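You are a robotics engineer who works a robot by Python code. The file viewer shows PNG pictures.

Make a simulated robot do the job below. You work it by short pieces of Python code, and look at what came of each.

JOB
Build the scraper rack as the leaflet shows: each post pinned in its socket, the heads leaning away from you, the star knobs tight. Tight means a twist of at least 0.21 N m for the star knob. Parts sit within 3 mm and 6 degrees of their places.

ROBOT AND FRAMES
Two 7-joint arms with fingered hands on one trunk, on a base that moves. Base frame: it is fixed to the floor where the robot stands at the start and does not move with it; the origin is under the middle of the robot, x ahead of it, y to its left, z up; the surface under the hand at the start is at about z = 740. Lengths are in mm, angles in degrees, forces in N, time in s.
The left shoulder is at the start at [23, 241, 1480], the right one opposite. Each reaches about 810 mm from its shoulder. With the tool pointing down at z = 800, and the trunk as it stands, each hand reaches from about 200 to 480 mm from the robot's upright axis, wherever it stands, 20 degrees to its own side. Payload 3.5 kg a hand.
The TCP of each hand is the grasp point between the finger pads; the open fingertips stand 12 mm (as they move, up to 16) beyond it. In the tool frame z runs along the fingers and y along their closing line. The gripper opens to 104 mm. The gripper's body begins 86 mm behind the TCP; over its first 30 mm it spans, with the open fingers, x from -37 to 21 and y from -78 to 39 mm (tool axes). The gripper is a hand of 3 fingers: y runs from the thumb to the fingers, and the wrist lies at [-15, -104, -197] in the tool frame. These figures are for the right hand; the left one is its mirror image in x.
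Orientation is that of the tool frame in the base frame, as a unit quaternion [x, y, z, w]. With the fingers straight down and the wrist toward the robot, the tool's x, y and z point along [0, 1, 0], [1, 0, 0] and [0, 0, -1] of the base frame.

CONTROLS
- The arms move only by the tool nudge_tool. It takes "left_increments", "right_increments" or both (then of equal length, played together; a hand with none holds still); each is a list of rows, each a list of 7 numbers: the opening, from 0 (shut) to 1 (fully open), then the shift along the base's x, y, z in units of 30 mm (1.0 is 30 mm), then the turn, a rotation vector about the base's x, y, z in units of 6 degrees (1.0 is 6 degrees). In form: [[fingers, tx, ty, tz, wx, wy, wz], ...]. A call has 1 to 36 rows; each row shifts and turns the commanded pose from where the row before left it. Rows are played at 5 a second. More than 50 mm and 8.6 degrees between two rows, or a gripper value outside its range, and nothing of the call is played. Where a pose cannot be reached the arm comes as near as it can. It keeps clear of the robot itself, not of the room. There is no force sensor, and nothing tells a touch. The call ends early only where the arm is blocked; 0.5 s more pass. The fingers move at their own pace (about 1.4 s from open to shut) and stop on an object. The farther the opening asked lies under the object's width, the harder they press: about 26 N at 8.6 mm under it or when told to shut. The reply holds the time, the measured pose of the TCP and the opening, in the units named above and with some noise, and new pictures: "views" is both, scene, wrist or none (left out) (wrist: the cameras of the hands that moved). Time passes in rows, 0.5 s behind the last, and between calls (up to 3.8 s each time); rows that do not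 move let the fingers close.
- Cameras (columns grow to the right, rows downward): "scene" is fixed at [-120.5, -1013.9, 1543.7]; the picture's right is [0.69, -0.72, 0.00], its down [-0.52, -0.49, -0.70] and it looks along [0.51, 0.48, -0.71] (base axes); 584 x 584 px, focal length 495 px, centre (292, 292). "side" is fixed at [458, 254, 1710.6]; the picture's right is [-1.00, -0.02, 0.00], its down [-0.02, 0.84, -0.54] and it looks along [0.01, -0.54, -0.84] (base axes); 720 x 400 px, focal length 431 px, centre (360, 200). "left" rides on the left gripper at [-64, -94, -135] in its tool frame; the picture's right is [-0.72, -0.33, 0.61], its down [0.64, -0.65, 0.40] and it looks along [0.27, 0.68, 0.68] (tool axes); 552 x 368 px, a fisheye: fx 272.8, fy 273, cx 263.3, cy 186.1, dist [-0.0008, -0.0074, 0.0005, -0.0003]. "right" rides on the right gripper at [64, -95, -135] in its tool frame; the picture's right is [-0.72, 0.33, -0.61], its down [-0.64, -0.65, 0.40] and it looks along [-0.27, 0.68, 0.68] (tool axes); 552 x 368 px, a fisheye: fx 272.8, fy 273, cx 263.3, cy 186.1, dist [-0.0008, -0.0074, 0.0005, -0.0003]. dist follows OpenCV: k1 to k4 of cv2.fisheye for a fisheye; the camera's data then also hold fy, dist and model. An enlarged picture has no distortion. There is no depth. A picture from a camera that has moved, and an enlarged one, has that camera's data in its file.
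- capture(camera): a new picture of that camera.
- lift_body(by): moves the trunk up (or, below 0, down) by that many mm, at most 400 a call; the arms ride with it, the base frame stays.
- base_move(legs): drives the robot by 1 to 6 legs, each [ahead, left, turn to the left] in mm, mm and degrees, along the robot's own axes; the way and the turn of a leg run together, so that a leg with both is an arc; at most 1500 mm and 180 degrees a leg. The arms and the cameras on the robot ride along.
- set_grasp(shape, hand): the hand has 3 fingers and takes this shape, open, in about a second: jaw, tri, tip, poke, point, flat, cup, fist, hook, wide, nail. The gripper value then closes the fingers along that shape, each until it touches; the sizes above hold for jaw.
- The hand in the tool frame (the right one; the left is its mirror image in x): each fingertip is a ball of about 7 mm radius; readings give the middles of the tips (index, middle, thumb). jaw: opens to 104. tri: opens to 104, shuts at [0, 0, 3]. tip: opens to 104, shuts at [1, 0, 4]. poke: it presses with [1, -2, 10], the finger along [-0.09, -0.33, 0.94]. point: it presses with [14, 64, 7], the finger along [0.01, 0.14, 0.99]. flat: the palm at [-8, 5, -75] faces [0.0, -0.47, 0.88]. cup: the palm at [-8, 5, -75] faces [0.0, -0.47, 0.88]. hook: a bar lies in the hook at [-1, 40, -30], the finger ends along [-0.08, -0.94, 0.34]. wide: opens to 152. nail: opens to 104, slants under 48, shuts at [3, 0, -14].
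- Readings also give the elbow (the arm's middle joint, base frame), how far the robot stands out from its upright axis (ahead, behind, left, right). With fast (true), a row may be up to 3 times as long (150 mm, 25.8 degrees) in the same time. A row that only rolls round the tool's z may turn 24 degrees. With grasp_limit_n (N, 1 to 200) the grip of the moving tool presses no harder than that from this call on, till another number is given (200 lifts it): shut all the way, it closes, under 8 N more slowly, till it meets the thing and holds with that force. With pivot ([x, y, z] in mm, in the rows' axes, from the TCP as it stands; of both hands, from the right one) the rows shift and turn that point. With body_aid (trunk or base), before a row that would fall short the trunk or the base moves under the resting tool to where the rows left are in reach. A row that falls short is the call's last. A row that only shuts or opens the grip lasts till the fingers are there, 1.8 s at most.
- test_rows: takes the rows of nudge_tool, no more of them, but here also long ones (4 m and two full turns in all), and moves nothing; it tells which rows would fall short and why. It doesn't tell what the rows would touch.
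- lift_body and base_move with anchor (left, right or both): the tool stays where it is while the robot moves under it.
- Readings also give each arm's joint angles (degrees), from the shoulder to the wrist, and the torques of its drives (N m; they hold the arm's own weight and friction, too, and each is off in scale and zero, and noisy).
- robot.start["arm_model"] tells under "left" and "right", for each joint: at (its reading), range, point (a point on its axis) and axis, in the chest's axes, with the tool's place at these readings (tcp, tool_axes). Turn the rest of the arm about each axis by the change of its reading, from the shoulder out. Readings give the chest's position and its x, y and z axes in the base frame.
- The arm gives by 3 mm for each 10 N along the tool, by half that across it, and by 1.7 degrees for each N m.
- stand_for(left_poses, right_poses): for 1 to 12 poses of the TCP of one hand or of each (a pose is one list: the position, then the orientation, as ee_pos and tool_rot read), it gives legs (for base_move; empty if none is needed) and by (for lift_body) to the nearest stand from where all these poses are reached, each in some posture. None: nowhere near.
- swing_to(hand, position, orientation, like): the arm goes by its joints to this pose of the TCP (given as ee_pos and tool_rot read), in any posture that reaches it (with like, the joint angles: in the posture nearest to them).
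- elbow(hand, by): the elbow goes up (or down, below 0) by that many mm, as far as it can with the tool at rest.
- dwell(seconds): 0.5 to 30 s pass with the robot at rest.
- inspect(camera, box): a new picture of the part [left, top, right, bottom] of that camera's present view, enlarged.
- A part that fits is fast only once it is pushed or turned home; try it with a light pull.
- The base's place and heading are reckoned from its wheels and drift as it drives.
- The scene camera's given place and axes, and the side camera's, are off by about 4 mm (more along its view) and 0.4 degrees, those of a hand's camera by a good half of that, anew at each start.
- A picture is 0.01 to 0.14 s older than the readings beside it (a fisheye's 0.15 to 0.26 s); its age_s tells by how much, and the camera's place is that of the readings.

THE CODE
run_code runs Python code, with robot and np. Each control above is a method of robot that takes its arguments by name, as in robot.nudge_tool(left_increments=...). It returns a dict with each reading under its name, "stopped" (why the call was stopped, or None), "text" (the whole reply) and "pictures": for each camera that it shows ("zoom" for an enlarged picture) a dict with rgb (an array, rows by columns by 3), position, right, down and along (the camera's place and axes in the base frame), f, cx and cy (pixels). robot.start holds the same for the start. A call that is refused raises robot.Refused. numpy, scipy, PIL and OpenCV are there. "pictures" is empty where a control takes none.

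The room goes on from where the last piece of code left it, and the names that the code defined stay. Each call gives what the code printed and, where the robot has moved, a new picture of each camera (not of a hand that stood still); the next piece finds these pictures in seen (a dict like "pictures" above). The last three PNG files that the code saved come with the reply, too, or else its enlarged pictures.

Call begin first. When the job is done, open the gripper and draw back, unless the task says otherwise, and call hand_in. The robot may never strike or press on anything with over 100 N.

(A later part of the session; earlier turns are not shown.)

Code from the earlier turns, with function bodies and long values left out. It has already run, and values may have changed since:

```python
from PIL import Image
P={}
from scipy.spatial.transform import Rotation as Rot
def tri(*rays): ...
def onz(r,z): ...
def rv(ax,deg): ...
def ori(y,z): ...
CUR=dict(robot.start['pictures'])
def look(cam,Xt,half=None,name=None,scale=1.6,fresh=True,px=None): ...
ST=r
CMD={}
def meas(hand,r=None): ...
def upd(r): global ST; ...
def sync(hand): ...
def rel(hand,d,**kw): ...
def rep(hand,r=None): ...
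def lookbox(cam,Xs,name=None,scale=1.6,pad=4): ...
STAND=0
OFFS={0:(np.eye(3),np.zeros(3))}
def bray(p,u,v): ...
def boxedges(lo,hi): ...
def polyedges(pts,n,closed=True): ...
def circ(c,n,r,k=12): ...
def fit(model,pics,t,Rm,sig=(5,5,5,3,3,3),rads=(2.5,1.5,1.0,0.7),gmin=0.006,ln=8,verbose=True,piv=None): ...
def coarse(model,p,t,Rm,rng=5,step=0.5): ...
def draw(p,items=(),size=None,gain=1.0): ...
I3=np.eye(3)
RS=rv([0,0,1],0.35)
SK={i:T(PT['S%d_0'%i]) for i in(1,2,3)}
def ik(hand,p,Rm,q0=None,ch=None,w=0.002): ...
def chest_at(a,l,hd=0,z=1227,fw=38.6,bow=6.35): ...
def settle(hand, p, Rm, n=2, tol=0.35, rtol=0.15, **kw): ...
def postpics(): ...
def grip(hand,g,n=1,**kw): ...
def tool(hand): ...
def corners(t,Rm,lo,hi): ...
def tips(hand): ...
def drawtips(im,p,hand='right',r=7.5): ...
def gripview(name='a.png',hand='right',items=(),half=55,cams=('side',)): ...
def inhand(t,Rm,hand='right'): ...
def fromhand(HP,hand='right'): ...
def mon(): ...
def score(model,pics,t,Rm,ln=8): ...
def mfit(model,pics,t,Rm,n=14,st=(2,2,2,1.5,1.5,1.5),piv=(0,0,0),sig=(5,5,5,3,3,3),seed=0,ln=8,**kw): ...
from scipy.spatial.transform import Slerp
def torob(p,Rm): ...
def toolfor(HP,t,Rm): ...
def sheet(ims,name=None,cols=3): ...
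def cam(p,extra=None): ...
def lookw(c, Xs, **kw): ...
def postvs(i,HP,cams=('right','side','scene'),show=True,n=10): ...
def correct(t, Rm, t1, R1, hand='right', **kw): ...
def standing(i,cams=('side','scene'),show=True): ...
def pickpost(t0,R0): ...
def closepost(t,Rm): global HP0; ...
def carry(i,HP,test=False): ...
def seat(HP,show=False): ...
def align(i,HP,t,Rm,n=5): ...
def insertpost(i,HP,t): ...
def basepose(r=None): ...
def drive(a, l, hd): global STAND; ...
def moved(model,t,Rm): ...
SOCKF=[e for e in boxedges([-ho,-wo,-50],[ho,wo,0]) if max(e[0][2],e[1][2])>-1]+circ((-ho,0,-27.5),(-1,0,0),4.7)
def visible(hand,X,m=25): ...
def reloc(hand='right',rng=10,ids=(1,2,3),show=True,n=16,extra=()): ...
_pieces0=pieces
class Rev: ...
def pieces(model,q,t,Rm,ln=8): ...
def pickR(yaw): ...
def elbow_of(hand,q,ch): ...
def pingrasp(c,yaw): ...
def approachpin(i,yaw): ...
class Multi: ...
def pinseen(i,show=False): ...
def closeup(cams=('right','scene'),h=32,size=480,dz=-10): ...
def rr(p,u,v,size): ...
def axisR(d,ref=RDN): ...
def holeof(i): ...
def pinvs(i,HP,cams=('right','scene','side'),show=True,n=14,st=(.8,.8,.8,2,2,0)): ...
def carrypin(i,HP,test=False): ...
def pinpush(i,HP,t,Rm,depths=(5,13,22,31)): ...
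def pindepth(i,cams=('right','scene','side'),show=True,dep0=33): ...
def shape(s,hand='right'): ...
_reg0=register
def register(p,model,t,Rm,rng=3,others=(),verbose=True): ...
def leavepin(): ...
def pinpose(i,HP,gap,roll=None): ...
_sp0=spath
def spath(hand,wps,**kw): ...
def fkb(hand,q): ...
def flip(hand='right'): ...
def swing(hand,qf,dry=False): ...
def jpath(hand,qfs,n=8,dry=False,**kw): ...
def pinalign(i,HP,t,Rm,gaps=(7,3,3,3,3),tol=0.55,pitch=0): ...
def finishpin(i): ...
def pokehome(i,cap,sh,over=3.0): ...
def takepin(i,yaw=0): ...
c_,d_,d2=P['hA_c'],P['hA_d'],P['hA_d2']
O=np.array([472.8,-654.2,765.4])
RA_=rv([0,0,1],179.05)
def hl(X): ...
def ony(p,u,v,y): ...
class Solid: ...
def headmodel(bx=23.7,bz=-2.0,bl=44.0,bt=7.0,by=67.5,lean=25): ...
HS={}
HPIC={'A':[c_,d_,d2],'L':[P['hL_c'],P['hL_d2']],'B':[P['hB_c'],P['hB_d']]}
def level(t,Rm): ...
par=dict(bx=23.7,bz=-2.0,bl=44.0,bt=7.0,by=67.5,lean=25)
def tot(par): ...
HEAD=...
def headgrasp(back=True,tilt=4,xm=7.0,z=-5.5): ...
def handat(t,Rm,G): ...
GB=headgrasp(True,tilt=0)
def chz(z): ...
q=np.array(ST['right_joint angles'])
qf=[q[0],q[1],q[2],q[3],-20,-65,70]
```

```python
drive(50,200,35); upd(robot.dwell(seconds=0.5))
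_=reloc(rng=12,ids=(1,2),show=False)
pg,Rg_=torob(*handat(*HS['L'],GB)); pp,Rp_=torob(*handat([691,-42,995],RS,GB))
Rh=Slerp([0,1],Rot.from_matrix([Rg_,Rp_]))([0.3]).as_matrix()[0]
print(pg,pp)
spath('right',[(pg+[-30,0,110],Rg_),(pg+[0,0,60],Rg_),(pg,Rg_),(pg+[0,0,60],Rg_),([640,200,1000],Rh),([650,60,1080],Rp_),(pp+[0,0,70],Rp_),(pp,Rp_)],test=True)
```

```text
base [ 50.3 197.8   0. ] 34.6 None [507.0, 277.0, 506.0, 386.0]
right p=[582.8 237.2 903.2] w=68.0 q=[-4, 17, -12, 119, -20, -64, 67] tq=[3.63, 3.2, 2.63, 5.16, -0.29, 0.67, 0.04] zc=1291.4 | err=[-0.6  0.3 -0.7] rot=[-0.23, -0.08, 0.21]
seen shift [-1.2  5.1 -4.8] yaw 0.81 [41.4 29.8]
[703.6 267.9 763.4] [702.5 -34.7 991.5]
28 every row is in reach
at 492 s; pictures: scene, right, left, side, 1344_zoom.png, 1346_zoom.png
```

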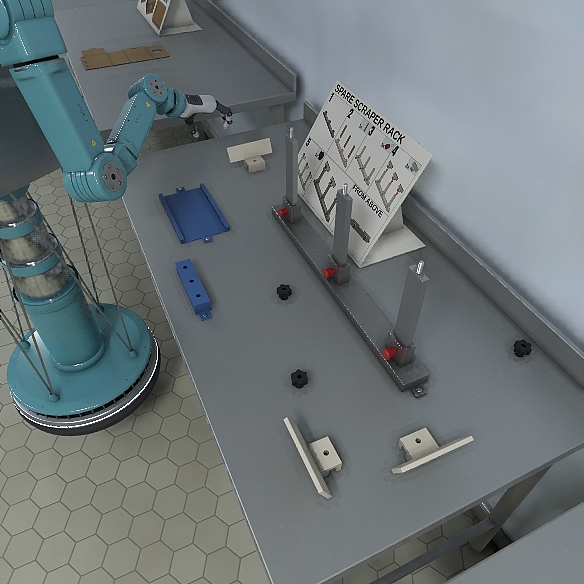

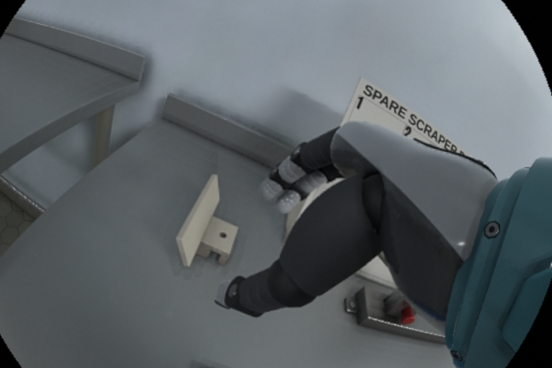

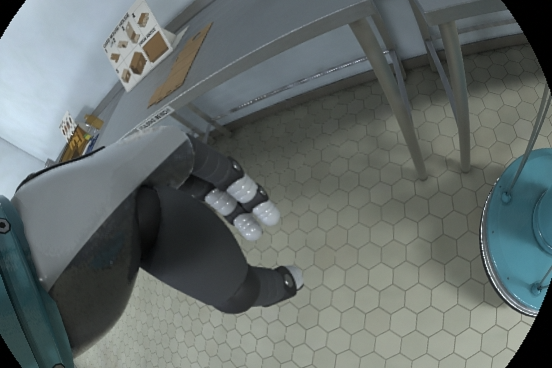

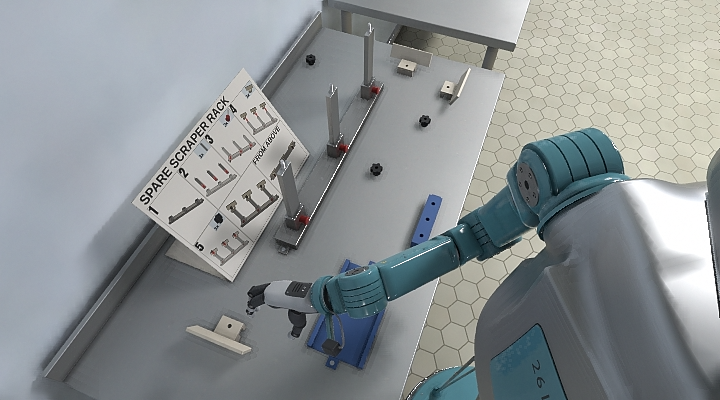

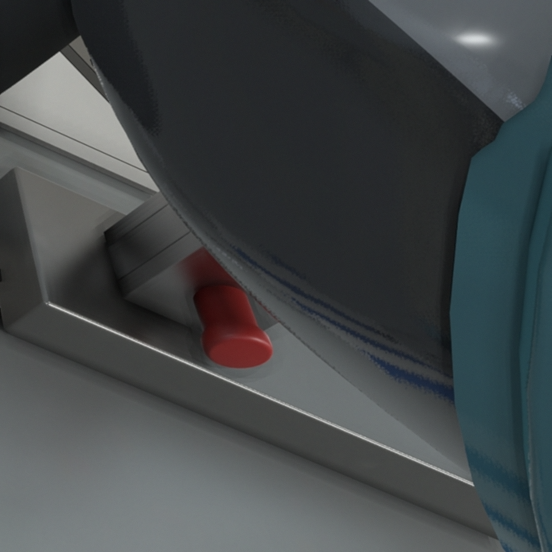

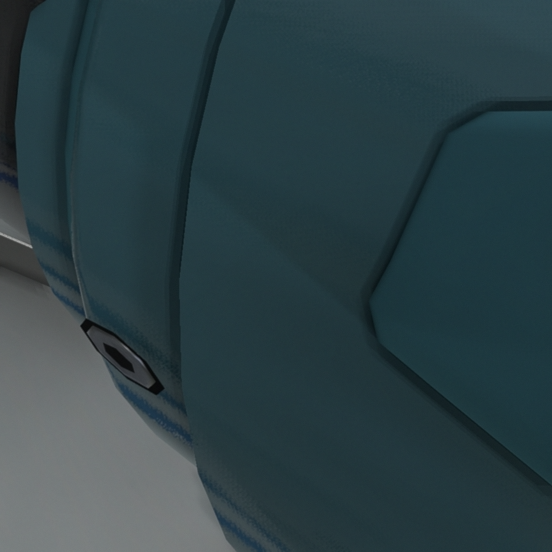

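```python
import inspect as _insp
OFFS[STAND]=OFFS[STAND-1]
print(STAND, OFFS)
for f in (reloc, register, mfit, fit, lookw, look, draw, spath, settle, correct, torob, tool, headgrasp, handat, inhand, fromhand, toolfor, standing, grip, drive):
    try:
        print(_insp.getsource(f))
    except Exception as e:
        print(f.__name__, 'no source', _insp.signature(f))
```

```text
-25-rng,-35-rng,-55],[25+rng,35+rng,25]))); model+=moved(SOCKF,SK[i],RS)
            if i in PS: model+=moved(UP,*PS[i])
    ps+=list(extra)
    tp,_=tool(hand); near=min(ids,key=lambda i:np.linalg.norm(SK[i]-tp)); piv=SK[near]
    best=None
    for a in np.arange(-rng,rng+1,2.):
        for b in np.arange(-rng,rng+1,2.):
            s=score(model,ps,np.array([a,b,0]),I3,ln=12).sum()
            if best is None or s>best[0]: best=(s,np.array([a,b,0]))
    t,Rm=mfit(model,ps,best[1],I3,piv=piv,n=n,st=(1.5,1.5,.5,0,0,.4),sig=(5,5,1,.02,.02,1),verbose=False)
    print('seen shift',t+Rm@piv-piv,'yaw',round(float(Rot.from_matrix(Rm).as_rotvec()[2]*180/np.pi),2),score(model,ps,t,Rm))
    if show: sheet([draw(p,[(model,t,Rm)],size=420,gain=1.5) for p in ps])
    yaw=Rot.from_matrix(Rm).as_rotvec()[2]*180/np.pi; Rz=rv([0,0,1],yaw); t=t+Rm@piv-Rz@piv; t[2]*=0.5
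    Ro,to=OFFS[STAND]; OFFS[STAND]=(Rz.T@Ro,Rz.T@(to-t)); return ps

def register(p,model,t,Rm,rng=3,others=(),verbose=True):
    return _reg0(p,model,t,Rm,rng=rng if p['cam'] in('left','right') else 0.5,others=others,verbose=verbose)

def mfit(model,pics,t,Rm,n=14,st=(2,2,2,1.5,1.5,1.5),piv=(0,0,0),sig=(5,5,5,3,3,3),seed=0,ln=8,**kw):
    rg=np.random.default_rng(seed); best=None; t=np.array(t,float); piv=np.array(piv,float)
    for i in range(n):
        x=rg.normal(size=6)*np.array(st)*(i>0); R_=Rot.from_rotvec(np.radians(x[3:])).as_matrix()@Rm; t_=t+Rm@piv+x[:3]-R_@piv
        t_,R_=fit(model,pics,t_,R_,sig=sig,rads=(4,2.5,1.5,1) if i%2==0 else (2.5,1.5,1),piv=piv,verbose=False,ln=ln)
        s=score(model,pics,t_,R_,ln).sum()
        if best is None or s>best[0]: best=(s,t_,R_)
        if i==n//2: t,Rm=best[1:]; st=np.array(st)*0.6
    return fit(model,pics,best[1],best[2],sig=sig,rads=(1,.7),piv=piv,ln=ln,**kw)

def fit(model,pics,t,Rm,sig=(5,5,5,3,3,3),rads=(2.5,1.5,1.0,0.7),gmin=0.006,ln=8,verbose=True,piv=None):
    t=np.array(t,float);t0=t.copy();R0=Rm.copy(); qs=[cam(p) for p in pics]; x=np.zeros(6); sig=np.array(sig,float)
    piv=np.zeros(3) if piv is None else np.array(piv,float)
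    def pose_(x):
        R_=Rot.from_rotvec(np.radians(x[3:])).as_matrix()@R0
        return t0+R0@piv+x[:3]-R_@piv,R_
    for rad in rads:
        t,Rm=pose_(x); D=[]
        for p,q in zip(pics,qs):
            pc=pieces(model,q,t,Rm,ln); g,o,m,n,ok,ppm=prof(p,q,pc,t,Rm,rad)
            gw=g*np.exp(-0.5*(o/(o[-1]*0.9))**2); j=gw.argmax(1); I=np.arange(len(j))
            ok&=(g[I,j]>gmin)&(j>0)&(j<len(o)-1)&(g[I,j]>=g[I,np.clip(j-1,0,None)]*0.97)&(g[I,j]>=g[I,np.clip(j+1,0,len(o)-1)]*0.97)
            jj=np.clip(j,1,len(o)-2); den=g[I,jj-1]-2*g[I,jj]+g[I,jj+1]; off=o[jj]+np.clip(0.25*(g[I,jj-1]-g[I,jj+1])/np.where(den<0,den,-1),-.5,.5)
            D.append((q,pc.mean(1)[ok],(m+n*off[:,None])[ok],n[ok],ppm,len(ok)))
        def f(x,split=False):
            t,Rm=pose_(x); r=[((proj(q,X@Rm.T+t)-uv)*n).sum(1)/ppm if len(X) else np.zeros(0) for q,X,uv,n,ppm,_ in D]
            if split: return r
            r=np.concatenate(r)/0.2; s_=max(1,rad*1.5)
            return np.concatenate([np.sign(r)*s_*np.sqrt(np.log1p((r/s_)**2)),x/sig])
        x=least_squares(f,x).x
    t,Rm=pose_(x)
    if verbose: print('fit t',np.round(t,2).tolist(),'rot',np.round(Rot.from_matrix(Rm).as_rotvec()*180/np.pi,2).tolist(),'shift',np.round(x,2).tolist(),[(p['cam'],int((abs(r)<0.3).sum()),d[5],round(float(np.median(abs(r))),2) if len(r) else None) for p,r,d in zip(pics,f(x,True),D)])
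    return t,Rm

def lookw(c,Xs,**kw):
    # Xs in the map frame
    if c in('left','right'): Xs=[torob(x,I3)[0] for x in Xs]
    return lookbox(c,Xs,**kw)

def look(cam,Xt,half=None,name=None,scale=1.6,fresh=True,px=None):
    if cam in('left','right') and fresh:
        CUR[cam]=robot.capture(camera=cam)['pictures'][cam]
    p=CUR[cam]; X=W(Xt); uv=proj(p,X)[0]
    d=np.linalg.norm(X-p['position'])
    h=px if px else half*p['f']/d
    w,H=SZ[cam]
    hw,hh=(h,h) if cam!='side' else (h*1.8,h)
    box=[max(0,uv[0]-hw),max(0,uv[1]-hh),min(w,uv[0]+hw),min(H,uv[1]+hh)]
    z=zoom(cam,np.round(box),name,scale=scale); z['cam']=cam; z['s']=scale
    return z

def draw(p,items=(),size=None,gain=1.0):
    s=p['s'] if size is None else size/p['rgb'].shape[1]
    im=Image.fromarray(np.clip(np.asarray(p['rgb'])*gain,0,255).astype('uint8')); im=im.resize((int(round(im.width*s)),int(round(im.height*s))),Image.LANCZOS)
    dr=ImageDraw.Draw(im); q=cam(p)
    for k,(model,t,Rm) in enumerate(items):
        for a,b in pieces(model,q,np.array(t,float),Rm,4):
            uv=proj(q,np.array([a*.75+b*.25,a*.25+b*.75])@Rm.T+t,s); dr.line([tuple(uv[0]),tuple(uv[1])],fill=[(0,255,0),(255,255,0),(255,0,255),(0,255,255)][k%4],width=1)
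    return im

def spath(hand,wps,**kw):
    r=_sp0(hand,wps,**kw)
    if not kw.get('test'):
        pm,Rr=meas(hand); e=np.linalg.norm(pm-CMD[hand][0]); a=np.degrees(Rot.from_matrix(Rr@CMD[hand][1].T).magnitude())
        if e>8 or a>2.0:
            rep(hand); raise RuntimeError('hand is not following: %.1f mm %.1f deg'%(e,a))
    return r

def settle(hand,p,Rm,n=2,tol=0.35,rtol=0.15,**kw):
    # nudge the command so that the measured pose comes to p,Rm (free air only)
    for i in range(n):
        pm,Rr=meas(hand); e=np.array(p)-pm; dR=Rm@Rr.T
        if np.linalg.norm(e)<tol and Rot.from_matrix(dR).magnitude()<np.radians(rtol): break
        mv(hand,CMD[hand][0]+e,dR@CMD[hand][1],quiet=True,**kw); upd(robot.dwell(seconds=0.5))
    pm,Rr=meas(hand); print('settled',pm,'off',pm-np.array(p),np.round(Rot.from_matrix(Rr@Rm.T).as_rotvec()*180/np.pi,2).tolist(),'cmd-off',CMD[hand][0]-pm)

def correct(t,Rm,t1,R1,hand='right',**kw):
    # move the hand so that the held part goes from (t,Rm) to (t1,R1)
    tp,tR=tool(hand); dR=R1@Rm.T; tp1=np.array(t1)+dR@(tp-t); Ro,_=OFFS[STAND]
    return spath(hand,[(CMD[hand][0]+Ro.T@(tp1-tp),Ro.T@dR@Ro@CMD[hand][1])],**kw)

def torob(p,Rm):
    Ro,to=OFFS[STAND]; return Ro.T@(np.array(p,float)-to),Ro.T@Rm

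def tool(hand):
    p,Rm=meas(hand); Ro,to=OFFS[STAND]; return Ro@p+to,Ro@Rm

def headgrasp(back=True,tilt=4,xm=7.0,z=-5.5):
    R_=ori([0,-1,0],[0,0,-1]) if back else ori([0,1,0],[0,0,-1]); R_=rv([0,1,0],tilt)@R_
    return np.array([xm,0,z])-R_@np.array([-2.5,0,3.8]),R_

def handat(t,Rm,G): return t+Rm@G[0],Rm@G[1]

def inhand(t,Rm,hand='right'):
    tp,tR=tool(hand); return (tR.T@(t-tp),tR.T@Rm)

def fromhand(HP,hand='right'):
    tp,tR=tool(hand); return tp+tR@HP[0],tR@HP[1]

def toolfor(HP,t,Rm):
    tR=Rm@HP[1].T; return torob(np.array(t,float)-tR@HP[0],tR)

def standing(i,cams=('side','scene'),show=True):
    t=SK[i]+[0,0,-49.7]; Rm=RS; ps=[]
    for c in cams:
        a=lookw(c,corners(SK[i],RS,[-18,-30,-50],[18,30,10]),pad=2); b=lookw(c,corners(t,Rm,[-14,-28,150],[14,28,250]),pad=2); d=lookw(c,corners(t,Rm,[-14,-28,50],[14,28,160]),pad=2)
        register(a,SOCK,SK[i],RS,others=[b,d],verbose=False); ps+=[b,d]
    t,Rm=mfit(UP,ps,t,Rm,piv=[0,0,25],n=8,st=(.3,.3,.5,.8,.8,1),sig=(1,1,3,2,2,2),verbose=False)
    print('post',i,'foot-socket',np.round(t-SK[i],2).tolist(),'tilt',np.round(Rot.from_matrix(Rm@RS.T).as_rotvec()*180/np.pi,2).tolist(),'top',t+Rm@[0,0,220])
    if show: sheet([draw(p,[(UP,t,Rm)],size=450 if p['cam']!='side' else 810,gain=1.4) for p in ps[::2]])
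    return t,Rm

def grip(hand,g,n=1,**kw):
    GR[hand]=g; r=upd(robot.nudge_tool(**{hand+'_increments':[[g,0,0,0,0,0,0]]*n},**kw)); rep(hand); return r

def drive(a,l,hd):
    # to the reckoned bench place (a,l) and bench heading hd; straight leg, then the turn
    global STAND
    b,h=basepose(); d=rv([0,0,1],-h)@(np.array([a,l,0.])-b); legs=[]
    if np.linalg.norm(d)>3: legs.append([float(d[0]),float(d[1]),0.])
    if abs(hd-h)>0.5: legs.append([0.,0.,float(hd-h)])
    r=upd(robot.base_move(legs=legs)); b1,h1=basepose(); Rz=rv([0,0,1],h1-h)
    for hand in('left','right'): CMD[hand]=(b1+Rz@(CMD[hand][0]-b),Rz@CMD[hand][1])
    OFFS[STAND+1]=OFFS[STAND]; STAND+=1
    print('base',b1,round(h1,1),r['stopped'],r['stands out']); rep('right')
at 492 s; pictures: none, as the robot has not moved
```

```python
print(STAND,{k:(np.round(v[1],1).tolist(),round(float(Rot.from_matrix(v[0]).as_rotvec()[2]*180/np.pi),2)) for k,v in OFFS.items()})
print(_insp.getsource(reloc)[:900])
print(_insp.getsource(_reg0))
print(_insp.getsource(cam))
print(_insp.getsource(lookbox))
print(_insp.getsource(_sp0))
ims=[]
for c in ('right','scene','side'):
    p=robot.capture(camera=c)['pictures'][c]; CUR[c]=p
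    ims.append(Image.fromarray(np.asarray(p['rgb']).astype('uint8')))
sheet(ims,cols=2)
```

```text
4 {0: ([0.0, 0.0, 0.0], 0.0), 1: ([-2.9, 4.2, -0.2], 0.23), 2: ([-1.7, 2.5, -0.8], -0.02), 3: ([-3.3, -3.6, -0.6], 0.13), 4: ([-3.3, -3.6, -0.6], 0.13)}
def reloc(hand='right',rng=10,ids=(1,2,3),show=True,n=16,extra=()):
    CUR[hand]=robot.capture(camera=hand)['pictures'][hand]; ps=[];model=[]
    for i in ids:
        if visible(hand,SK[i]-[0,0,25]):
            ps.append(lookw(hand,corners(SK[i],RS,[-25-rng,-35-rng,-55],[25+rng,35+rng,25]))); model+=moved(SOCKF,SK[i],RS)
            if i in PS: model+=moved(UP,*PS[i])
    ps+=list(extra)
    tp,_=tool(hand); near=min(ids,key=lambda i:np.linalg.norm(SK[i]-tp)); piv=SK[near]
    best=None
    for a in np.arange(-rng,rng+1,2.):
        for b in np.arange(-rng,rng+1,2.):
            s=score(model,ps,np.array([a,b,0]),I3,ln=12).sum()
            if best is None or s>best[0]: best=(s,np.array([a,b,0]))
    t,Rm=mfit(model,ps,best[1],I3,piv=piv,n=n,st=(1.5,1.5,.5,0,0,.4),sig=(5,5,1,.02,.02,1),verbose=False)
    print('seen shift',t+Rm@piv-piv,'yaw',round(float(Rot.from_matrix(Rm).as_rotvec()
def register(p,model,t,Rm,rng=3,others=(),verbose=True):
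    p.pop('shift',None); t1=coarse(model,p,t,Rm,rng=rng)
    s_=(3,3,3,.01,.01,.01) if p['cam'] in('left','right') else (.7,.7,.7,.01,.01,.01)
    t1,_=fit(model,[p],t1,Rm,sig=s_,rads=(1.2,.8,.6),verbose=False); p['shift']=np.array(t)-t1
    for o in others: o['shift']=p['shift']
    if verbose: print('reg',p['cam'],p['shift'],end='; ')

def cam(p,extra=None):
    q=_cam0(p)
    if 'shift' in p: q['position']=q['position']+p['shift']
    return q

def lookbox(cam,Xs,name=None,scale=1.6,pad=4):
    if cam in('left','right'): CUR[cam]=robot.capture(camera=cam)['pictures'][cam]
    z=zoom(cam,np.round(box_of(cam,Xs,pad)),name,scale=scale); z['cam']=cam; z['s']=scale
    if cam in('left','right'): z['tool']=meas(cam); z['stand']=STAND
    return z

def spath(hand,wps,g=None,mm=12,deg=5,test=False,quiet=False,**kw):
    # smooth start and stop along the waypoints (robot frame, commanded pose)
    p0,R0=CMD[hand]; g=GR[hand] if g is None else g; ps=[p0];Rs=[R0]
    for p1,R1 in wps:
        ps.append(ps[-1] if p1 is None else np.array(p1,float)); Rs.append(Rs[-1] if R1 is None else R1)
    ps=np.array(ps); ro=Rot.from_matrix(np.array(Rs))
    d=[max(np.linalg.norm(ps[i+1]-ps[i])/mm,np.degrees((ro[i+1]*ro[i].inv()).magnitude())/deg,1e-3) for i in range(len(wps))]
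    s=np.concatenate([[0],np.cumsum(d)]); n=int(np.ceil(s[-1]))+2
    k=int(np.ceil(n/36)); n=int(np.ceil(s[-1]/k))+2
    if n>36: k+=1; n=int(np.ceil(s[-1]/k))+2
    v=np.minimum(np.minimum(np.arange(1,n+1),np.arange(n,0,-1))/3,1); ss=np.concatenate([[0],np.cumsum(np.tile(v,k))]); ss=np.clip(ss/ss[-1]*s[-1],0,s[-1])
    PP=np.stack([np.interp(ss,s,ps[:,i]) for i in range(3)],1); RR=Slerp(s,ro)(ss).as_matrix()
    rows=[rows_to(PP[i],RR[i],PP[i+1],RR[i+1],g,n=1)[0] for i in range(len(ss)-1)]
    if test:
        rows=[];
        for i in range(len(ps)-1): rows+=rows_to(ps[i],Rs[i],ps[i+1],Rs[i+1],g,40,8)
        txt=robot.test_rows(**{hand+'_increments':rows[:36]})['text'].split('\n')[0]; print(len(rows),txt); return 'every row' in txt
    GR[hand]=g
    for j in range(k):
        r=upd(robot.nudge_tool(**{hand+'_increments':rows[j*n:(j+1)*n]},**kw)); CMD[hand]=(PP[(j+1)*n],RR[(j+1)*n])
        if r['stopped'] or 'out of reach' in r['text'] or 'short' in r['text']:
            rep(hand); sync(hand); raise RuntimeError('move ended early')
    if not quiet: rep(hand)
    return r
at 492 s; pictures: s042.png
```

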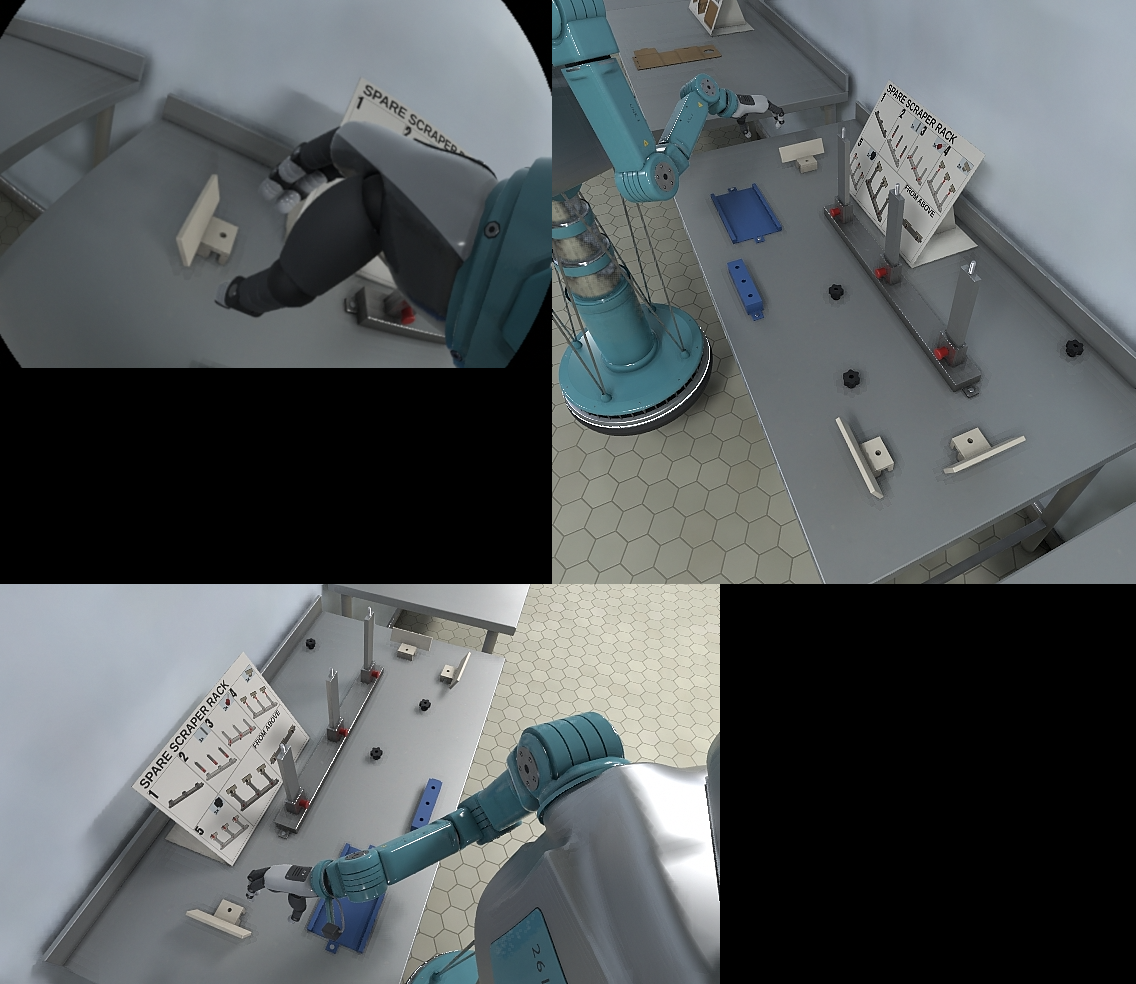

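```python
t,Rm=HS['L']
p=lookw('right',corners(t,Rm,[-30,-80,-35],[55,80,50]))
t1=coarse(HEAD,p,t,Rm,rng=12)
print(t1-t)
t2,R2=mfit(HEAD,[p],t1,Rm,n=10,st=(1.5,1.5,.3,0,0,.5),sig=(5,5,.7,.02,.02,1))
print('seen shift',t2-t)
p1=lookw('right',corners(SK[1],RS,[-45,-55,-85],[45,75,15]))
lf=lookw('scene',[[771,155,741],[771,-265,741],[920,155,1000],[920,-265,1000]])
sheet([draw(p,[(HEAD,t2,R2)],size=560,gain=1.4),draw(p1,[(SOCKF,SK[1]+t2-t,RS)],size=560,gain=1.4),draw(lf,size=1100)],cols=2)
```

```text
[-1.5 -1.9 -1.4]
fit t [704.22, 248.99, 765.11] rot [0.01, 0.0, 91.07] shift [0.19, -0.06, -0.21, 0.0, 0.0, 0.08] [('right', 55, 99, 0.08)]
seen shift [-1.2 -2.2 -1.8]
at 492 s; pictures: s043.png
```

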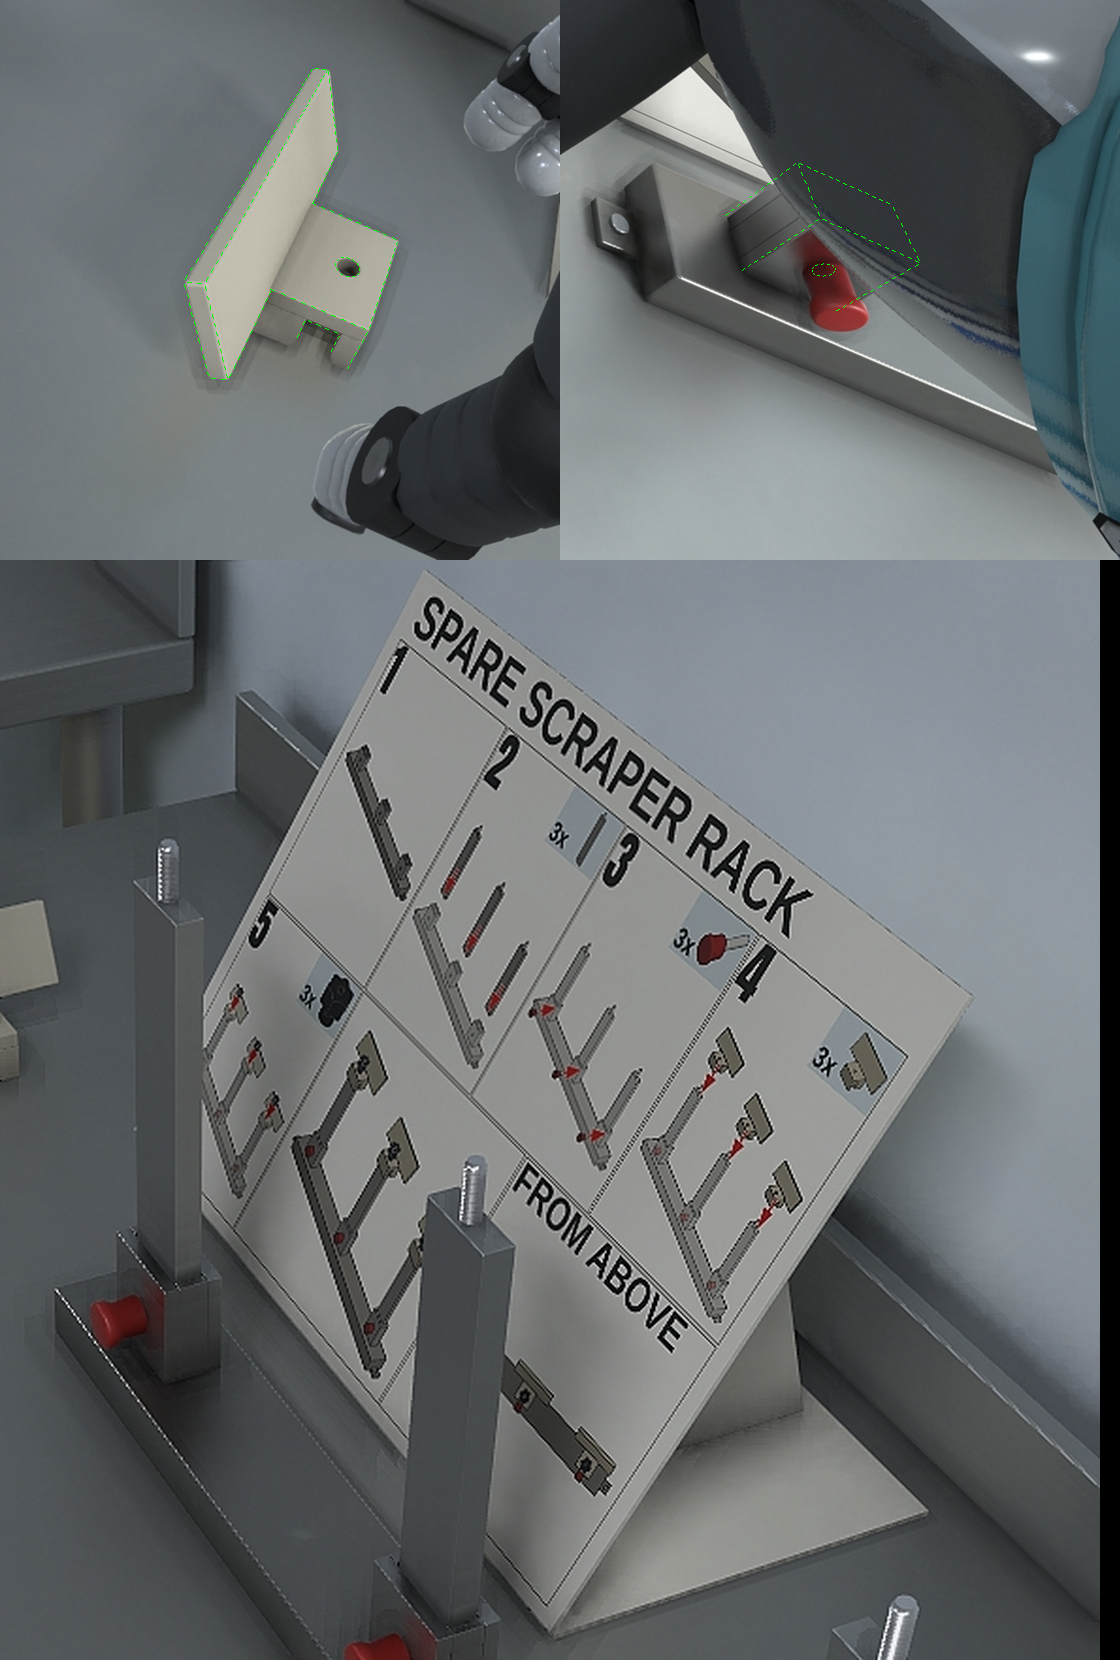

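```python
pA=p; HL=(t2,R2)
print(np.round(GB[0],1),np.round(GB[1],2))
pg,Rg_=torob(*handat(*HL,GB))
print(pg,meas('right')[0])
spath('right',[(pg+[-30,0,110],Rg_),(pg+[0,0,55],Rg_)],mm=15)
upd(robot.dwell(seconds=0.5))
def headlook(t,Rm,cams=('right','scene','side'),pad=4):
    return [lookw(c,corners(t,Rm,[-22,-72,-30],[50,72,42]),pad=pad) for c in cams]
ps=headlook(*HL)
t1=coarse(HEAD,ps[0],*HL,rng=5)
t3,R3=mfit(HEAD,[ps[0]],t1,HL[1],n=10,st=(1,1,.5,0,0,.5),sig=(5,5,3,.02,.02,1))
print(t3-HL[0], inhand(t3,R3)[0])
sheet([drawtips(draw(ps[0],[(HEAD,t3,R3)],size=600,gain=1.4),ps[0]) if False else draw(ps[0],[(HEAD,t3,R3)],size=600,gain=1.4),draw(ps[1],[(HEAD,*HS['L'])],size=500),draw(ps[2],[(HEAD,*HS['L'])],size=800)],cols=2)
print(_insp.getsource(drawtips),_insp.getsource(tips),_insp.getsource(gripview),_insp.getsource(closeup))
```

```text
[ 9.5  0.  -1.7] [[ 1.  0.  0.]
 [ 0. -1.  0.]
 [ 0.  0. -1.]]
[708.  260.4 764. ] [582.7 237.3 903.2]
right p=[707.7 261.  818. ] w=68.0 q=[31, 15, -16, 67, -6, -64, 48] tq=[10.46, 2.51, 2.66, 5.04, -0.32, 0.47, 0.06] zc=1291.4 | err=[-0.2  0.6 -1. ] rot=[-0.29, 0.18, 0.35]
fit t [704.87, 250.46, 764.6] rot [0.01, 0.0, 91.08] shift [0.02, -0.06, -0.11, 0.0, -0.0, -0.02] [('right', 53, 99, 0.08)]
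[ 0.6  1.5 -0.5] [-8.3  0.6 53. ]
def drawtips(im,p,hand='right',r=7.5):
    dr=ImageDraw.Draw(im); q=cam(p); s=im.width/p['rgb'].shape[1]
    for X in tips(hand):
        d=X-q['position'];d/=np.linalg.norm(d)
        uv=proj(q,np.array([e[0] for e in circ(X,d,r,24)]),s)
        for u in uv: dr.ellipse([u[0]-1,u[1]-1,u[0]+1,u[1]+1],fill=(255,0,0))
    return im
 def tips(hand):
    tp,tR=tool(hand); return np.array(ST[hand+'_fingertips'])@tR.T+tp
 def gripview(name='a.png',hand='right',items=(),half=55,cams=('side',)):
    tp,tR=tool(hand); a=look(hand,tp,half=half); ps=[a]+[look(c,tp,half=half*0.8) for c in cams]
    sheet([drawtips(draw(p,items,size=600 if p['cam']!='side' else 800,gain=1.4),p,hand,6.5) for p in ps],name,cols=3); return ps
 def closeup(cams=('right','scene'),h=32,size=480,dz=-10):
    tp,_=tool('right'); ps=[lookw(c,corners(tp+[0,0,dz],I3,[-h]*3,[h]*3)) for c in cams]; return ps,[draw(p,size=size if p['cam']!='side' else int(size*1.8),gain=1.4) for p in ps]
at 496 s; pictures: scene, right, side, s044.png
```

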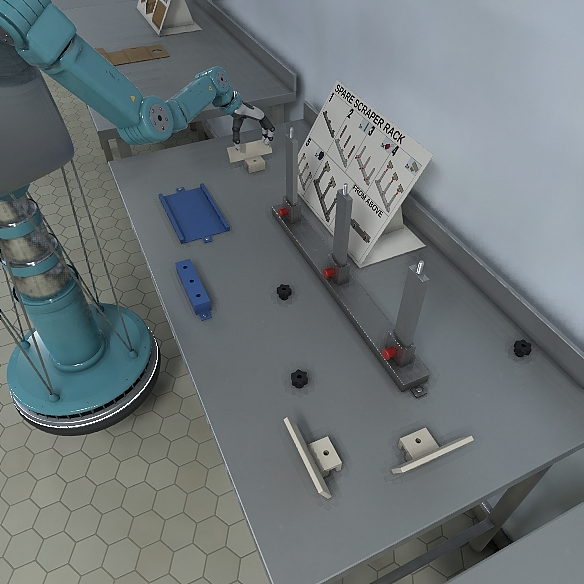

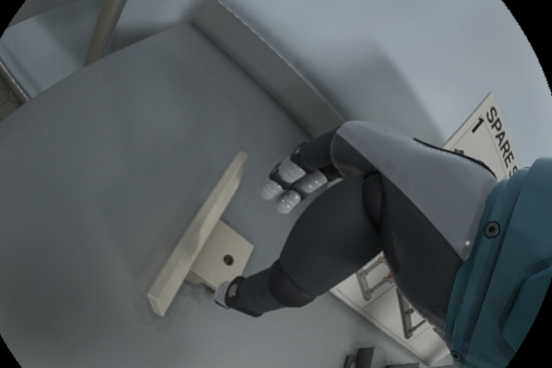

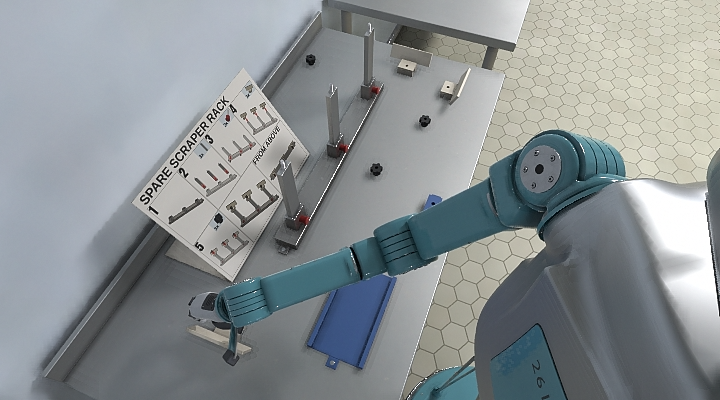

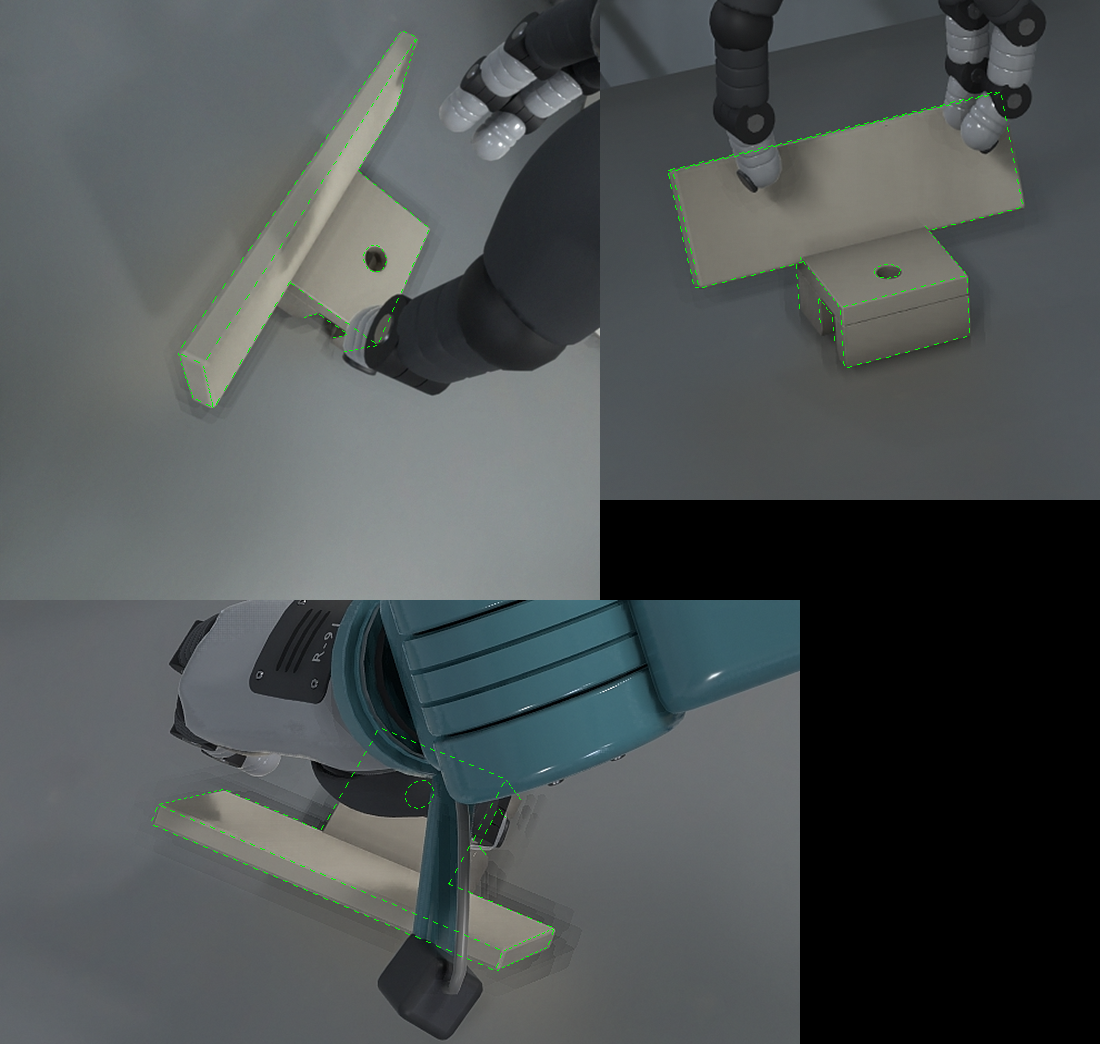

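```python
HL=(t3,R3)
pg,Rg_=torob(*handat(*HL,GB))
spath('right',[(pg+[0,0,0],Rg_)],mm=7)
upd(robot.dwell(seconds=0.5))
settle('right',pg,Rg_)
ps=headlook(*HL,cams=('right','scene'),pad=10)
t4,R4=mfit(HEAD,[ps[0]],*HL,n=10,st=(1,1,.5,0,0,.5),sig=(5,5,3,.02,.02,1))
print(t4-HL[0], inhand(t4,R4)[0])
print('tips in head',np.round((tips('right')-t4)@R4,1).tolist())
sheet([drawtips(draw(ps[0],[(HEAD,t4,R4)],size=600,gain=1.4),ps[0],r=6.5),draw(ps[1],[(HEAD,*HS['L'])],size=600,gain=1.3)],cols=2)
```

```text
right p=[707.9 263.3 762.6] w=68.0 q=[34, 12, -17, 51, -10, -52, 52] tq=[11.11, 1.89, 2.09, 4.28, -0.26, 0.48, 0.05] zc=1291.4 | err=[-0.7  1.4 -0.9] rot=[-0.19, 0.12, 0.34]
settled [707.6 260.6 762.5] off [-1.  -1.3 -1. ] [0.16, 0.03, 0.09] cmd-off [0.5 0.3 0.5]
fit t [706.2, 250.68, 765.52] rot [0.02, 0.01, 92.56] shift [-0.06, 0.0, -0.07, 0.0, 0.0, 0.0] [('right', 39, 94, 0.1)]
[1.3 0.2 0.9] [-8.   2.3 -3.7]
tips in head [[13.8, -39.9, -7.5], [-3.6, -38.8, -7.3], [9.2, 44.2, -6.9]]
at 502 s; pictures: scene, right, side, s045.png
```

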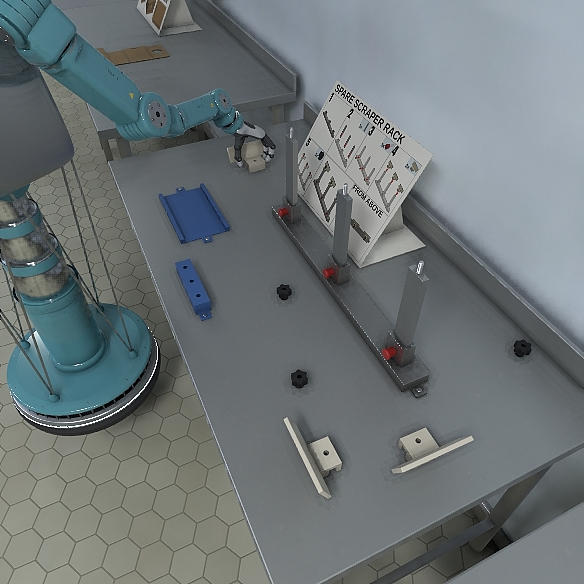

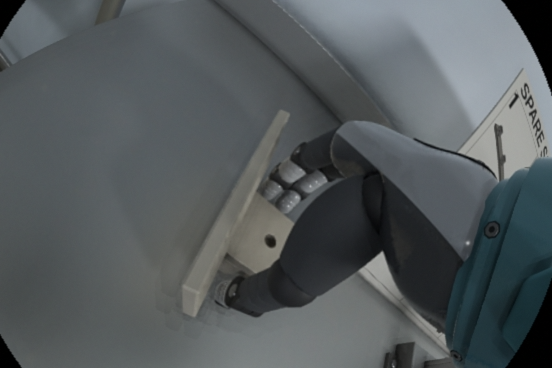

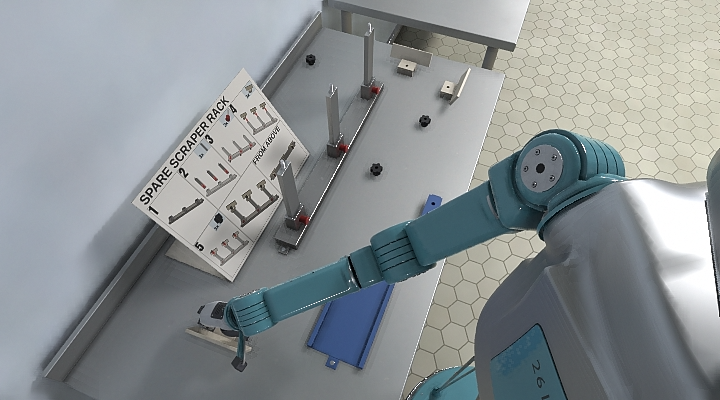

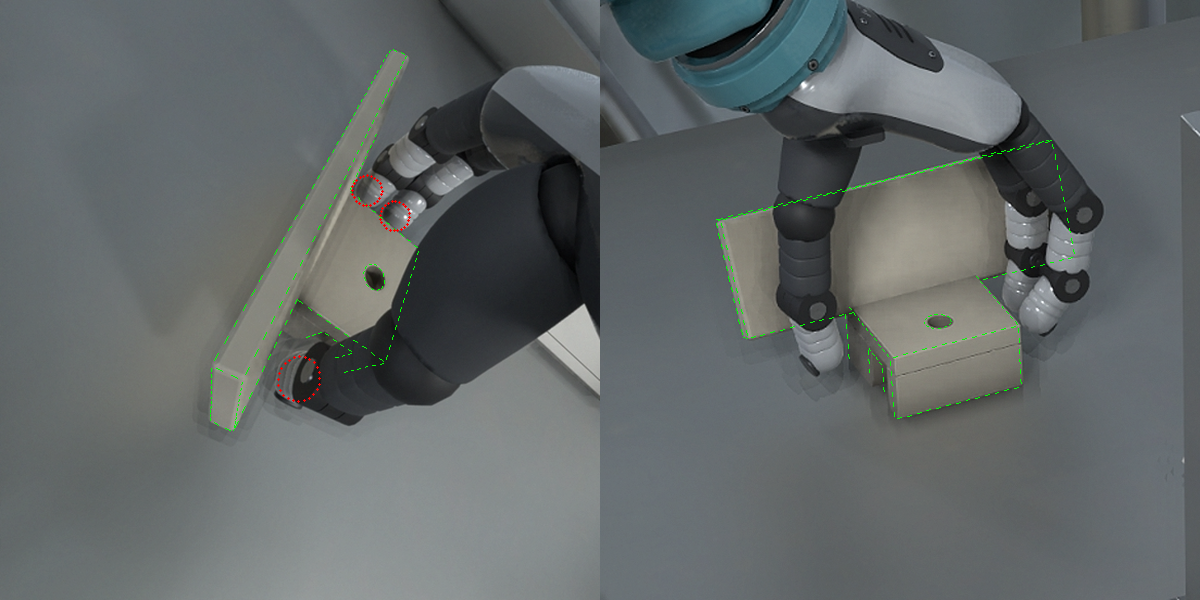

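```python
ts,Rs_=mfit(HEAD,[ps[1]],*HS['L'],n=8,st=(1,1,.1,0,0,.5),sig=(5,5,.1,.02,.02,2))
print('scene: moved',ts-HS['L'][0])
rel('right',[1.8,0.3,1.2]) if False else None
spath('right',[(CMD['right'][0]+[2.0,0.3,1.3],None)],mm=3)
for w in (58,52,48,44):
    grip('right',w/104,n=2)
    print(np.round(ST['right_fingertips'],1).tolist())
```

```text
fit t [706.03, 251.78, 766.82] rot [0.01, 0.01, 92.52] shift [-0.05, 0.01, -0.0, -0.0, 0.0, 0.06] [('scene', 51, 110, 0.11)]
scene: moved [ 0.7  0.6 -0.1]
right p=[708.7 261.4 764.8] w=68.0 q=[33, 12, -17, 52, -10, -52, 52] tq=[11.06, 2.83, 2.36, 4.57, -0.17, 0.34, -0.02] zc=1291.4 | err=[-1.4  0.3  0.5] rot=[-0.14, 0.2, 0.21]
right p=[708.9 261.2 764.8] w=57.4 q=[33, 12, -17, 52, -10, -52, 52] tq=[10.76, 2.53, 2.2, 4.58, -0.21, 0.42, 0.02] zc=1291.4 | err=[-1.2  0.   0.5] rot=[-0.14, 0.2, 0.21]
[[6.5, 36.1, 4.0], [-11.2, 36.2, 3.9], [-0.6, -37.8, 2.6]]
right p=[709.  261.2 764.8] w=51.8 q=[33, 12, -17, 52, -10, -52, 52] tq=[10.78, 2.28, 2.17, 4.47, -0.18, 0.38, 0.02] zc=1291.4 | err=[-1.1  0.1  0.5] rot=[-0.11, 0.04, 0.21]
[[6.0, 32.5, 3.8], [-10.6, 32.8, 3.9], [0.6, -33.9, 3.4]]
right p=[708.9 261.2 764.9] w=48.3 q=[34, 12, -17, 52, -10, -52, 52] tq=[11.0, 2.52, 2.11, 4.42, -0.14, 0.38, 0.02] zc=1291.4 | err=[-1.2  0.   0.6] rot=[-0.14, 0.2, 0.21]
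[[5.7, 31.0, 4.1], [-11.1, 32.1, 4.5], [-0.7, -31.7, 2.4]]
right p=[708.9 261.3 764.9] w=46.1 q=[33, 12, -17, 52, -10, -52, 52] tq=[10.63, 2.31, 2.2, 4.35, -0.22, 0.35, 0.02] zc=1291.4 | err=[-1.1  0.2  0.6] rot=[-0.11, 0.04, 0.21]
[[5.7, 31.0, 4.1], [-11.6, 31.2, 4.1], [-0.1, -31.9, 3.2]]
at 506 s; pictures: scene, right, side
```

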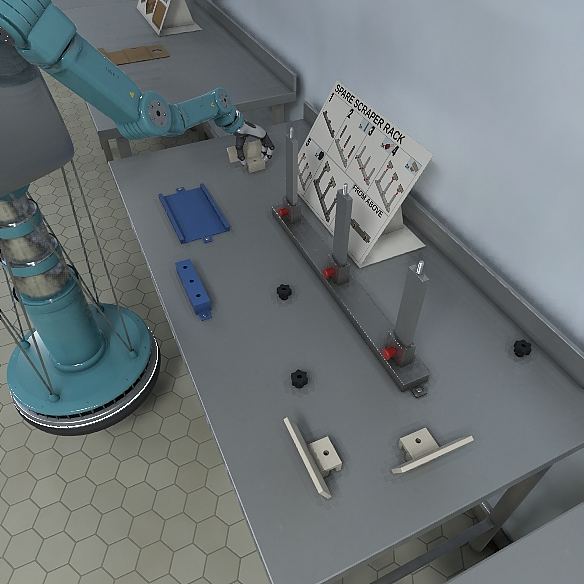

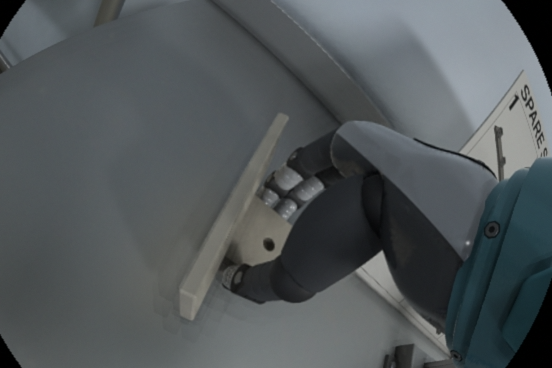

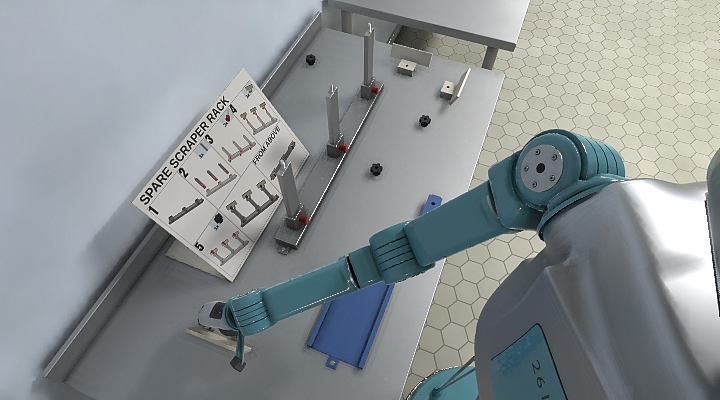

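```python
grip('right',40.8/104,n=2)
def headfit(t,Rm,cams=('right','scene'),show=True,n=12,st=(1,1,1,1.5,1.5,1),pad=8,rng=0):
    ps=headlook(t,Rm,cams,pad=pad)
    if rng: t=coarse(HEAD,ps[0],t,Rm,rng=rng)
    t1,R1=mfit(HEAD,[ps[0]],t,Rm,n=n,st=st,sig=(5,5,5,5,5,5),piv=(10,0,-5),verbose=False)
    HP=inhand(t1,R1)
    print('head',np.round(t1,1).tolist(),'rot',np.round(Rot.from_matrix(R1).as_euler('xyz',degrees=True),2).tolist(),'in hand',np.round(HP[0],1).tolist(),np.round(Rot.from_matrix(HP[1]).as_euler('xyz',degrees=True),2).tolist(),score(HEAD,ps[:1],t1,R1))
    print('tips in head',np.round((tips('right')-t1)@R1,1).tolist())
    if show: sheet([draw(p,[(HEAD,t1,R1)],size=600 if p['cam']!='side' else 900,gain=1.4) for p in ps],cols=2)
    return t1,R1,ps
t5,R5,ps=headfit(t4,R4,show=False)
HP=inhand(t5,R5)
spath('right',[(CMD['right'][0]+[0,0,10],None)],mm=3)
upd(robot.dwell(seconds=1))
t5,R5,ps=headfit(*fromhand(HP))
```

```text
right p=[708.8 261.1 764.7] w=45.7 q=[33, 12, -17, 52, -10, -52, 52] tq=[10.93, 2.21, 2.31, 4.37, -0.21, 0.38, 0.0] zc=1291.4 | err=[-1.3  0.   0.4] rot=[-0.14, 0.2, 0.21]
head [705.7, 252.0, 765.9] rot [-0.17, -0.14, 92.14] in hand [-7.1, 0.6, -1.8] [179.8, -0.02, -0.97] [75.5]
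tips in head [[12.9, -29.6, -5.9], [-5.0, -30.5, -6.0], [7.6, 32.4, -4.9]]
right p=[710.2 260.9 774. ] w=45.0 q=[33, 12, -17, 54, -9, -54, 51] tq=[11.6, 2.2, 2.31, 4.75, -0.35, 0.49, 0.07] zc=1291.4 | err=[ 0.1 -0.2 -0.3] rot=[-0.2, 0.11, 0.21]
head [705.3, 252.1, 777.7] rot [1.63, 0.71, 91.66] in hand [-6.9, -1.2, -4.2] [-178.31, -0.8, -0.49] [80.5]
tips in head [[13.1, -31.5, -7.1], [-4.8, -32.5, -7.4], [7.2, 30.5, -8.2]]
at 510 s; pictures: scene, right, side, s046.png
```

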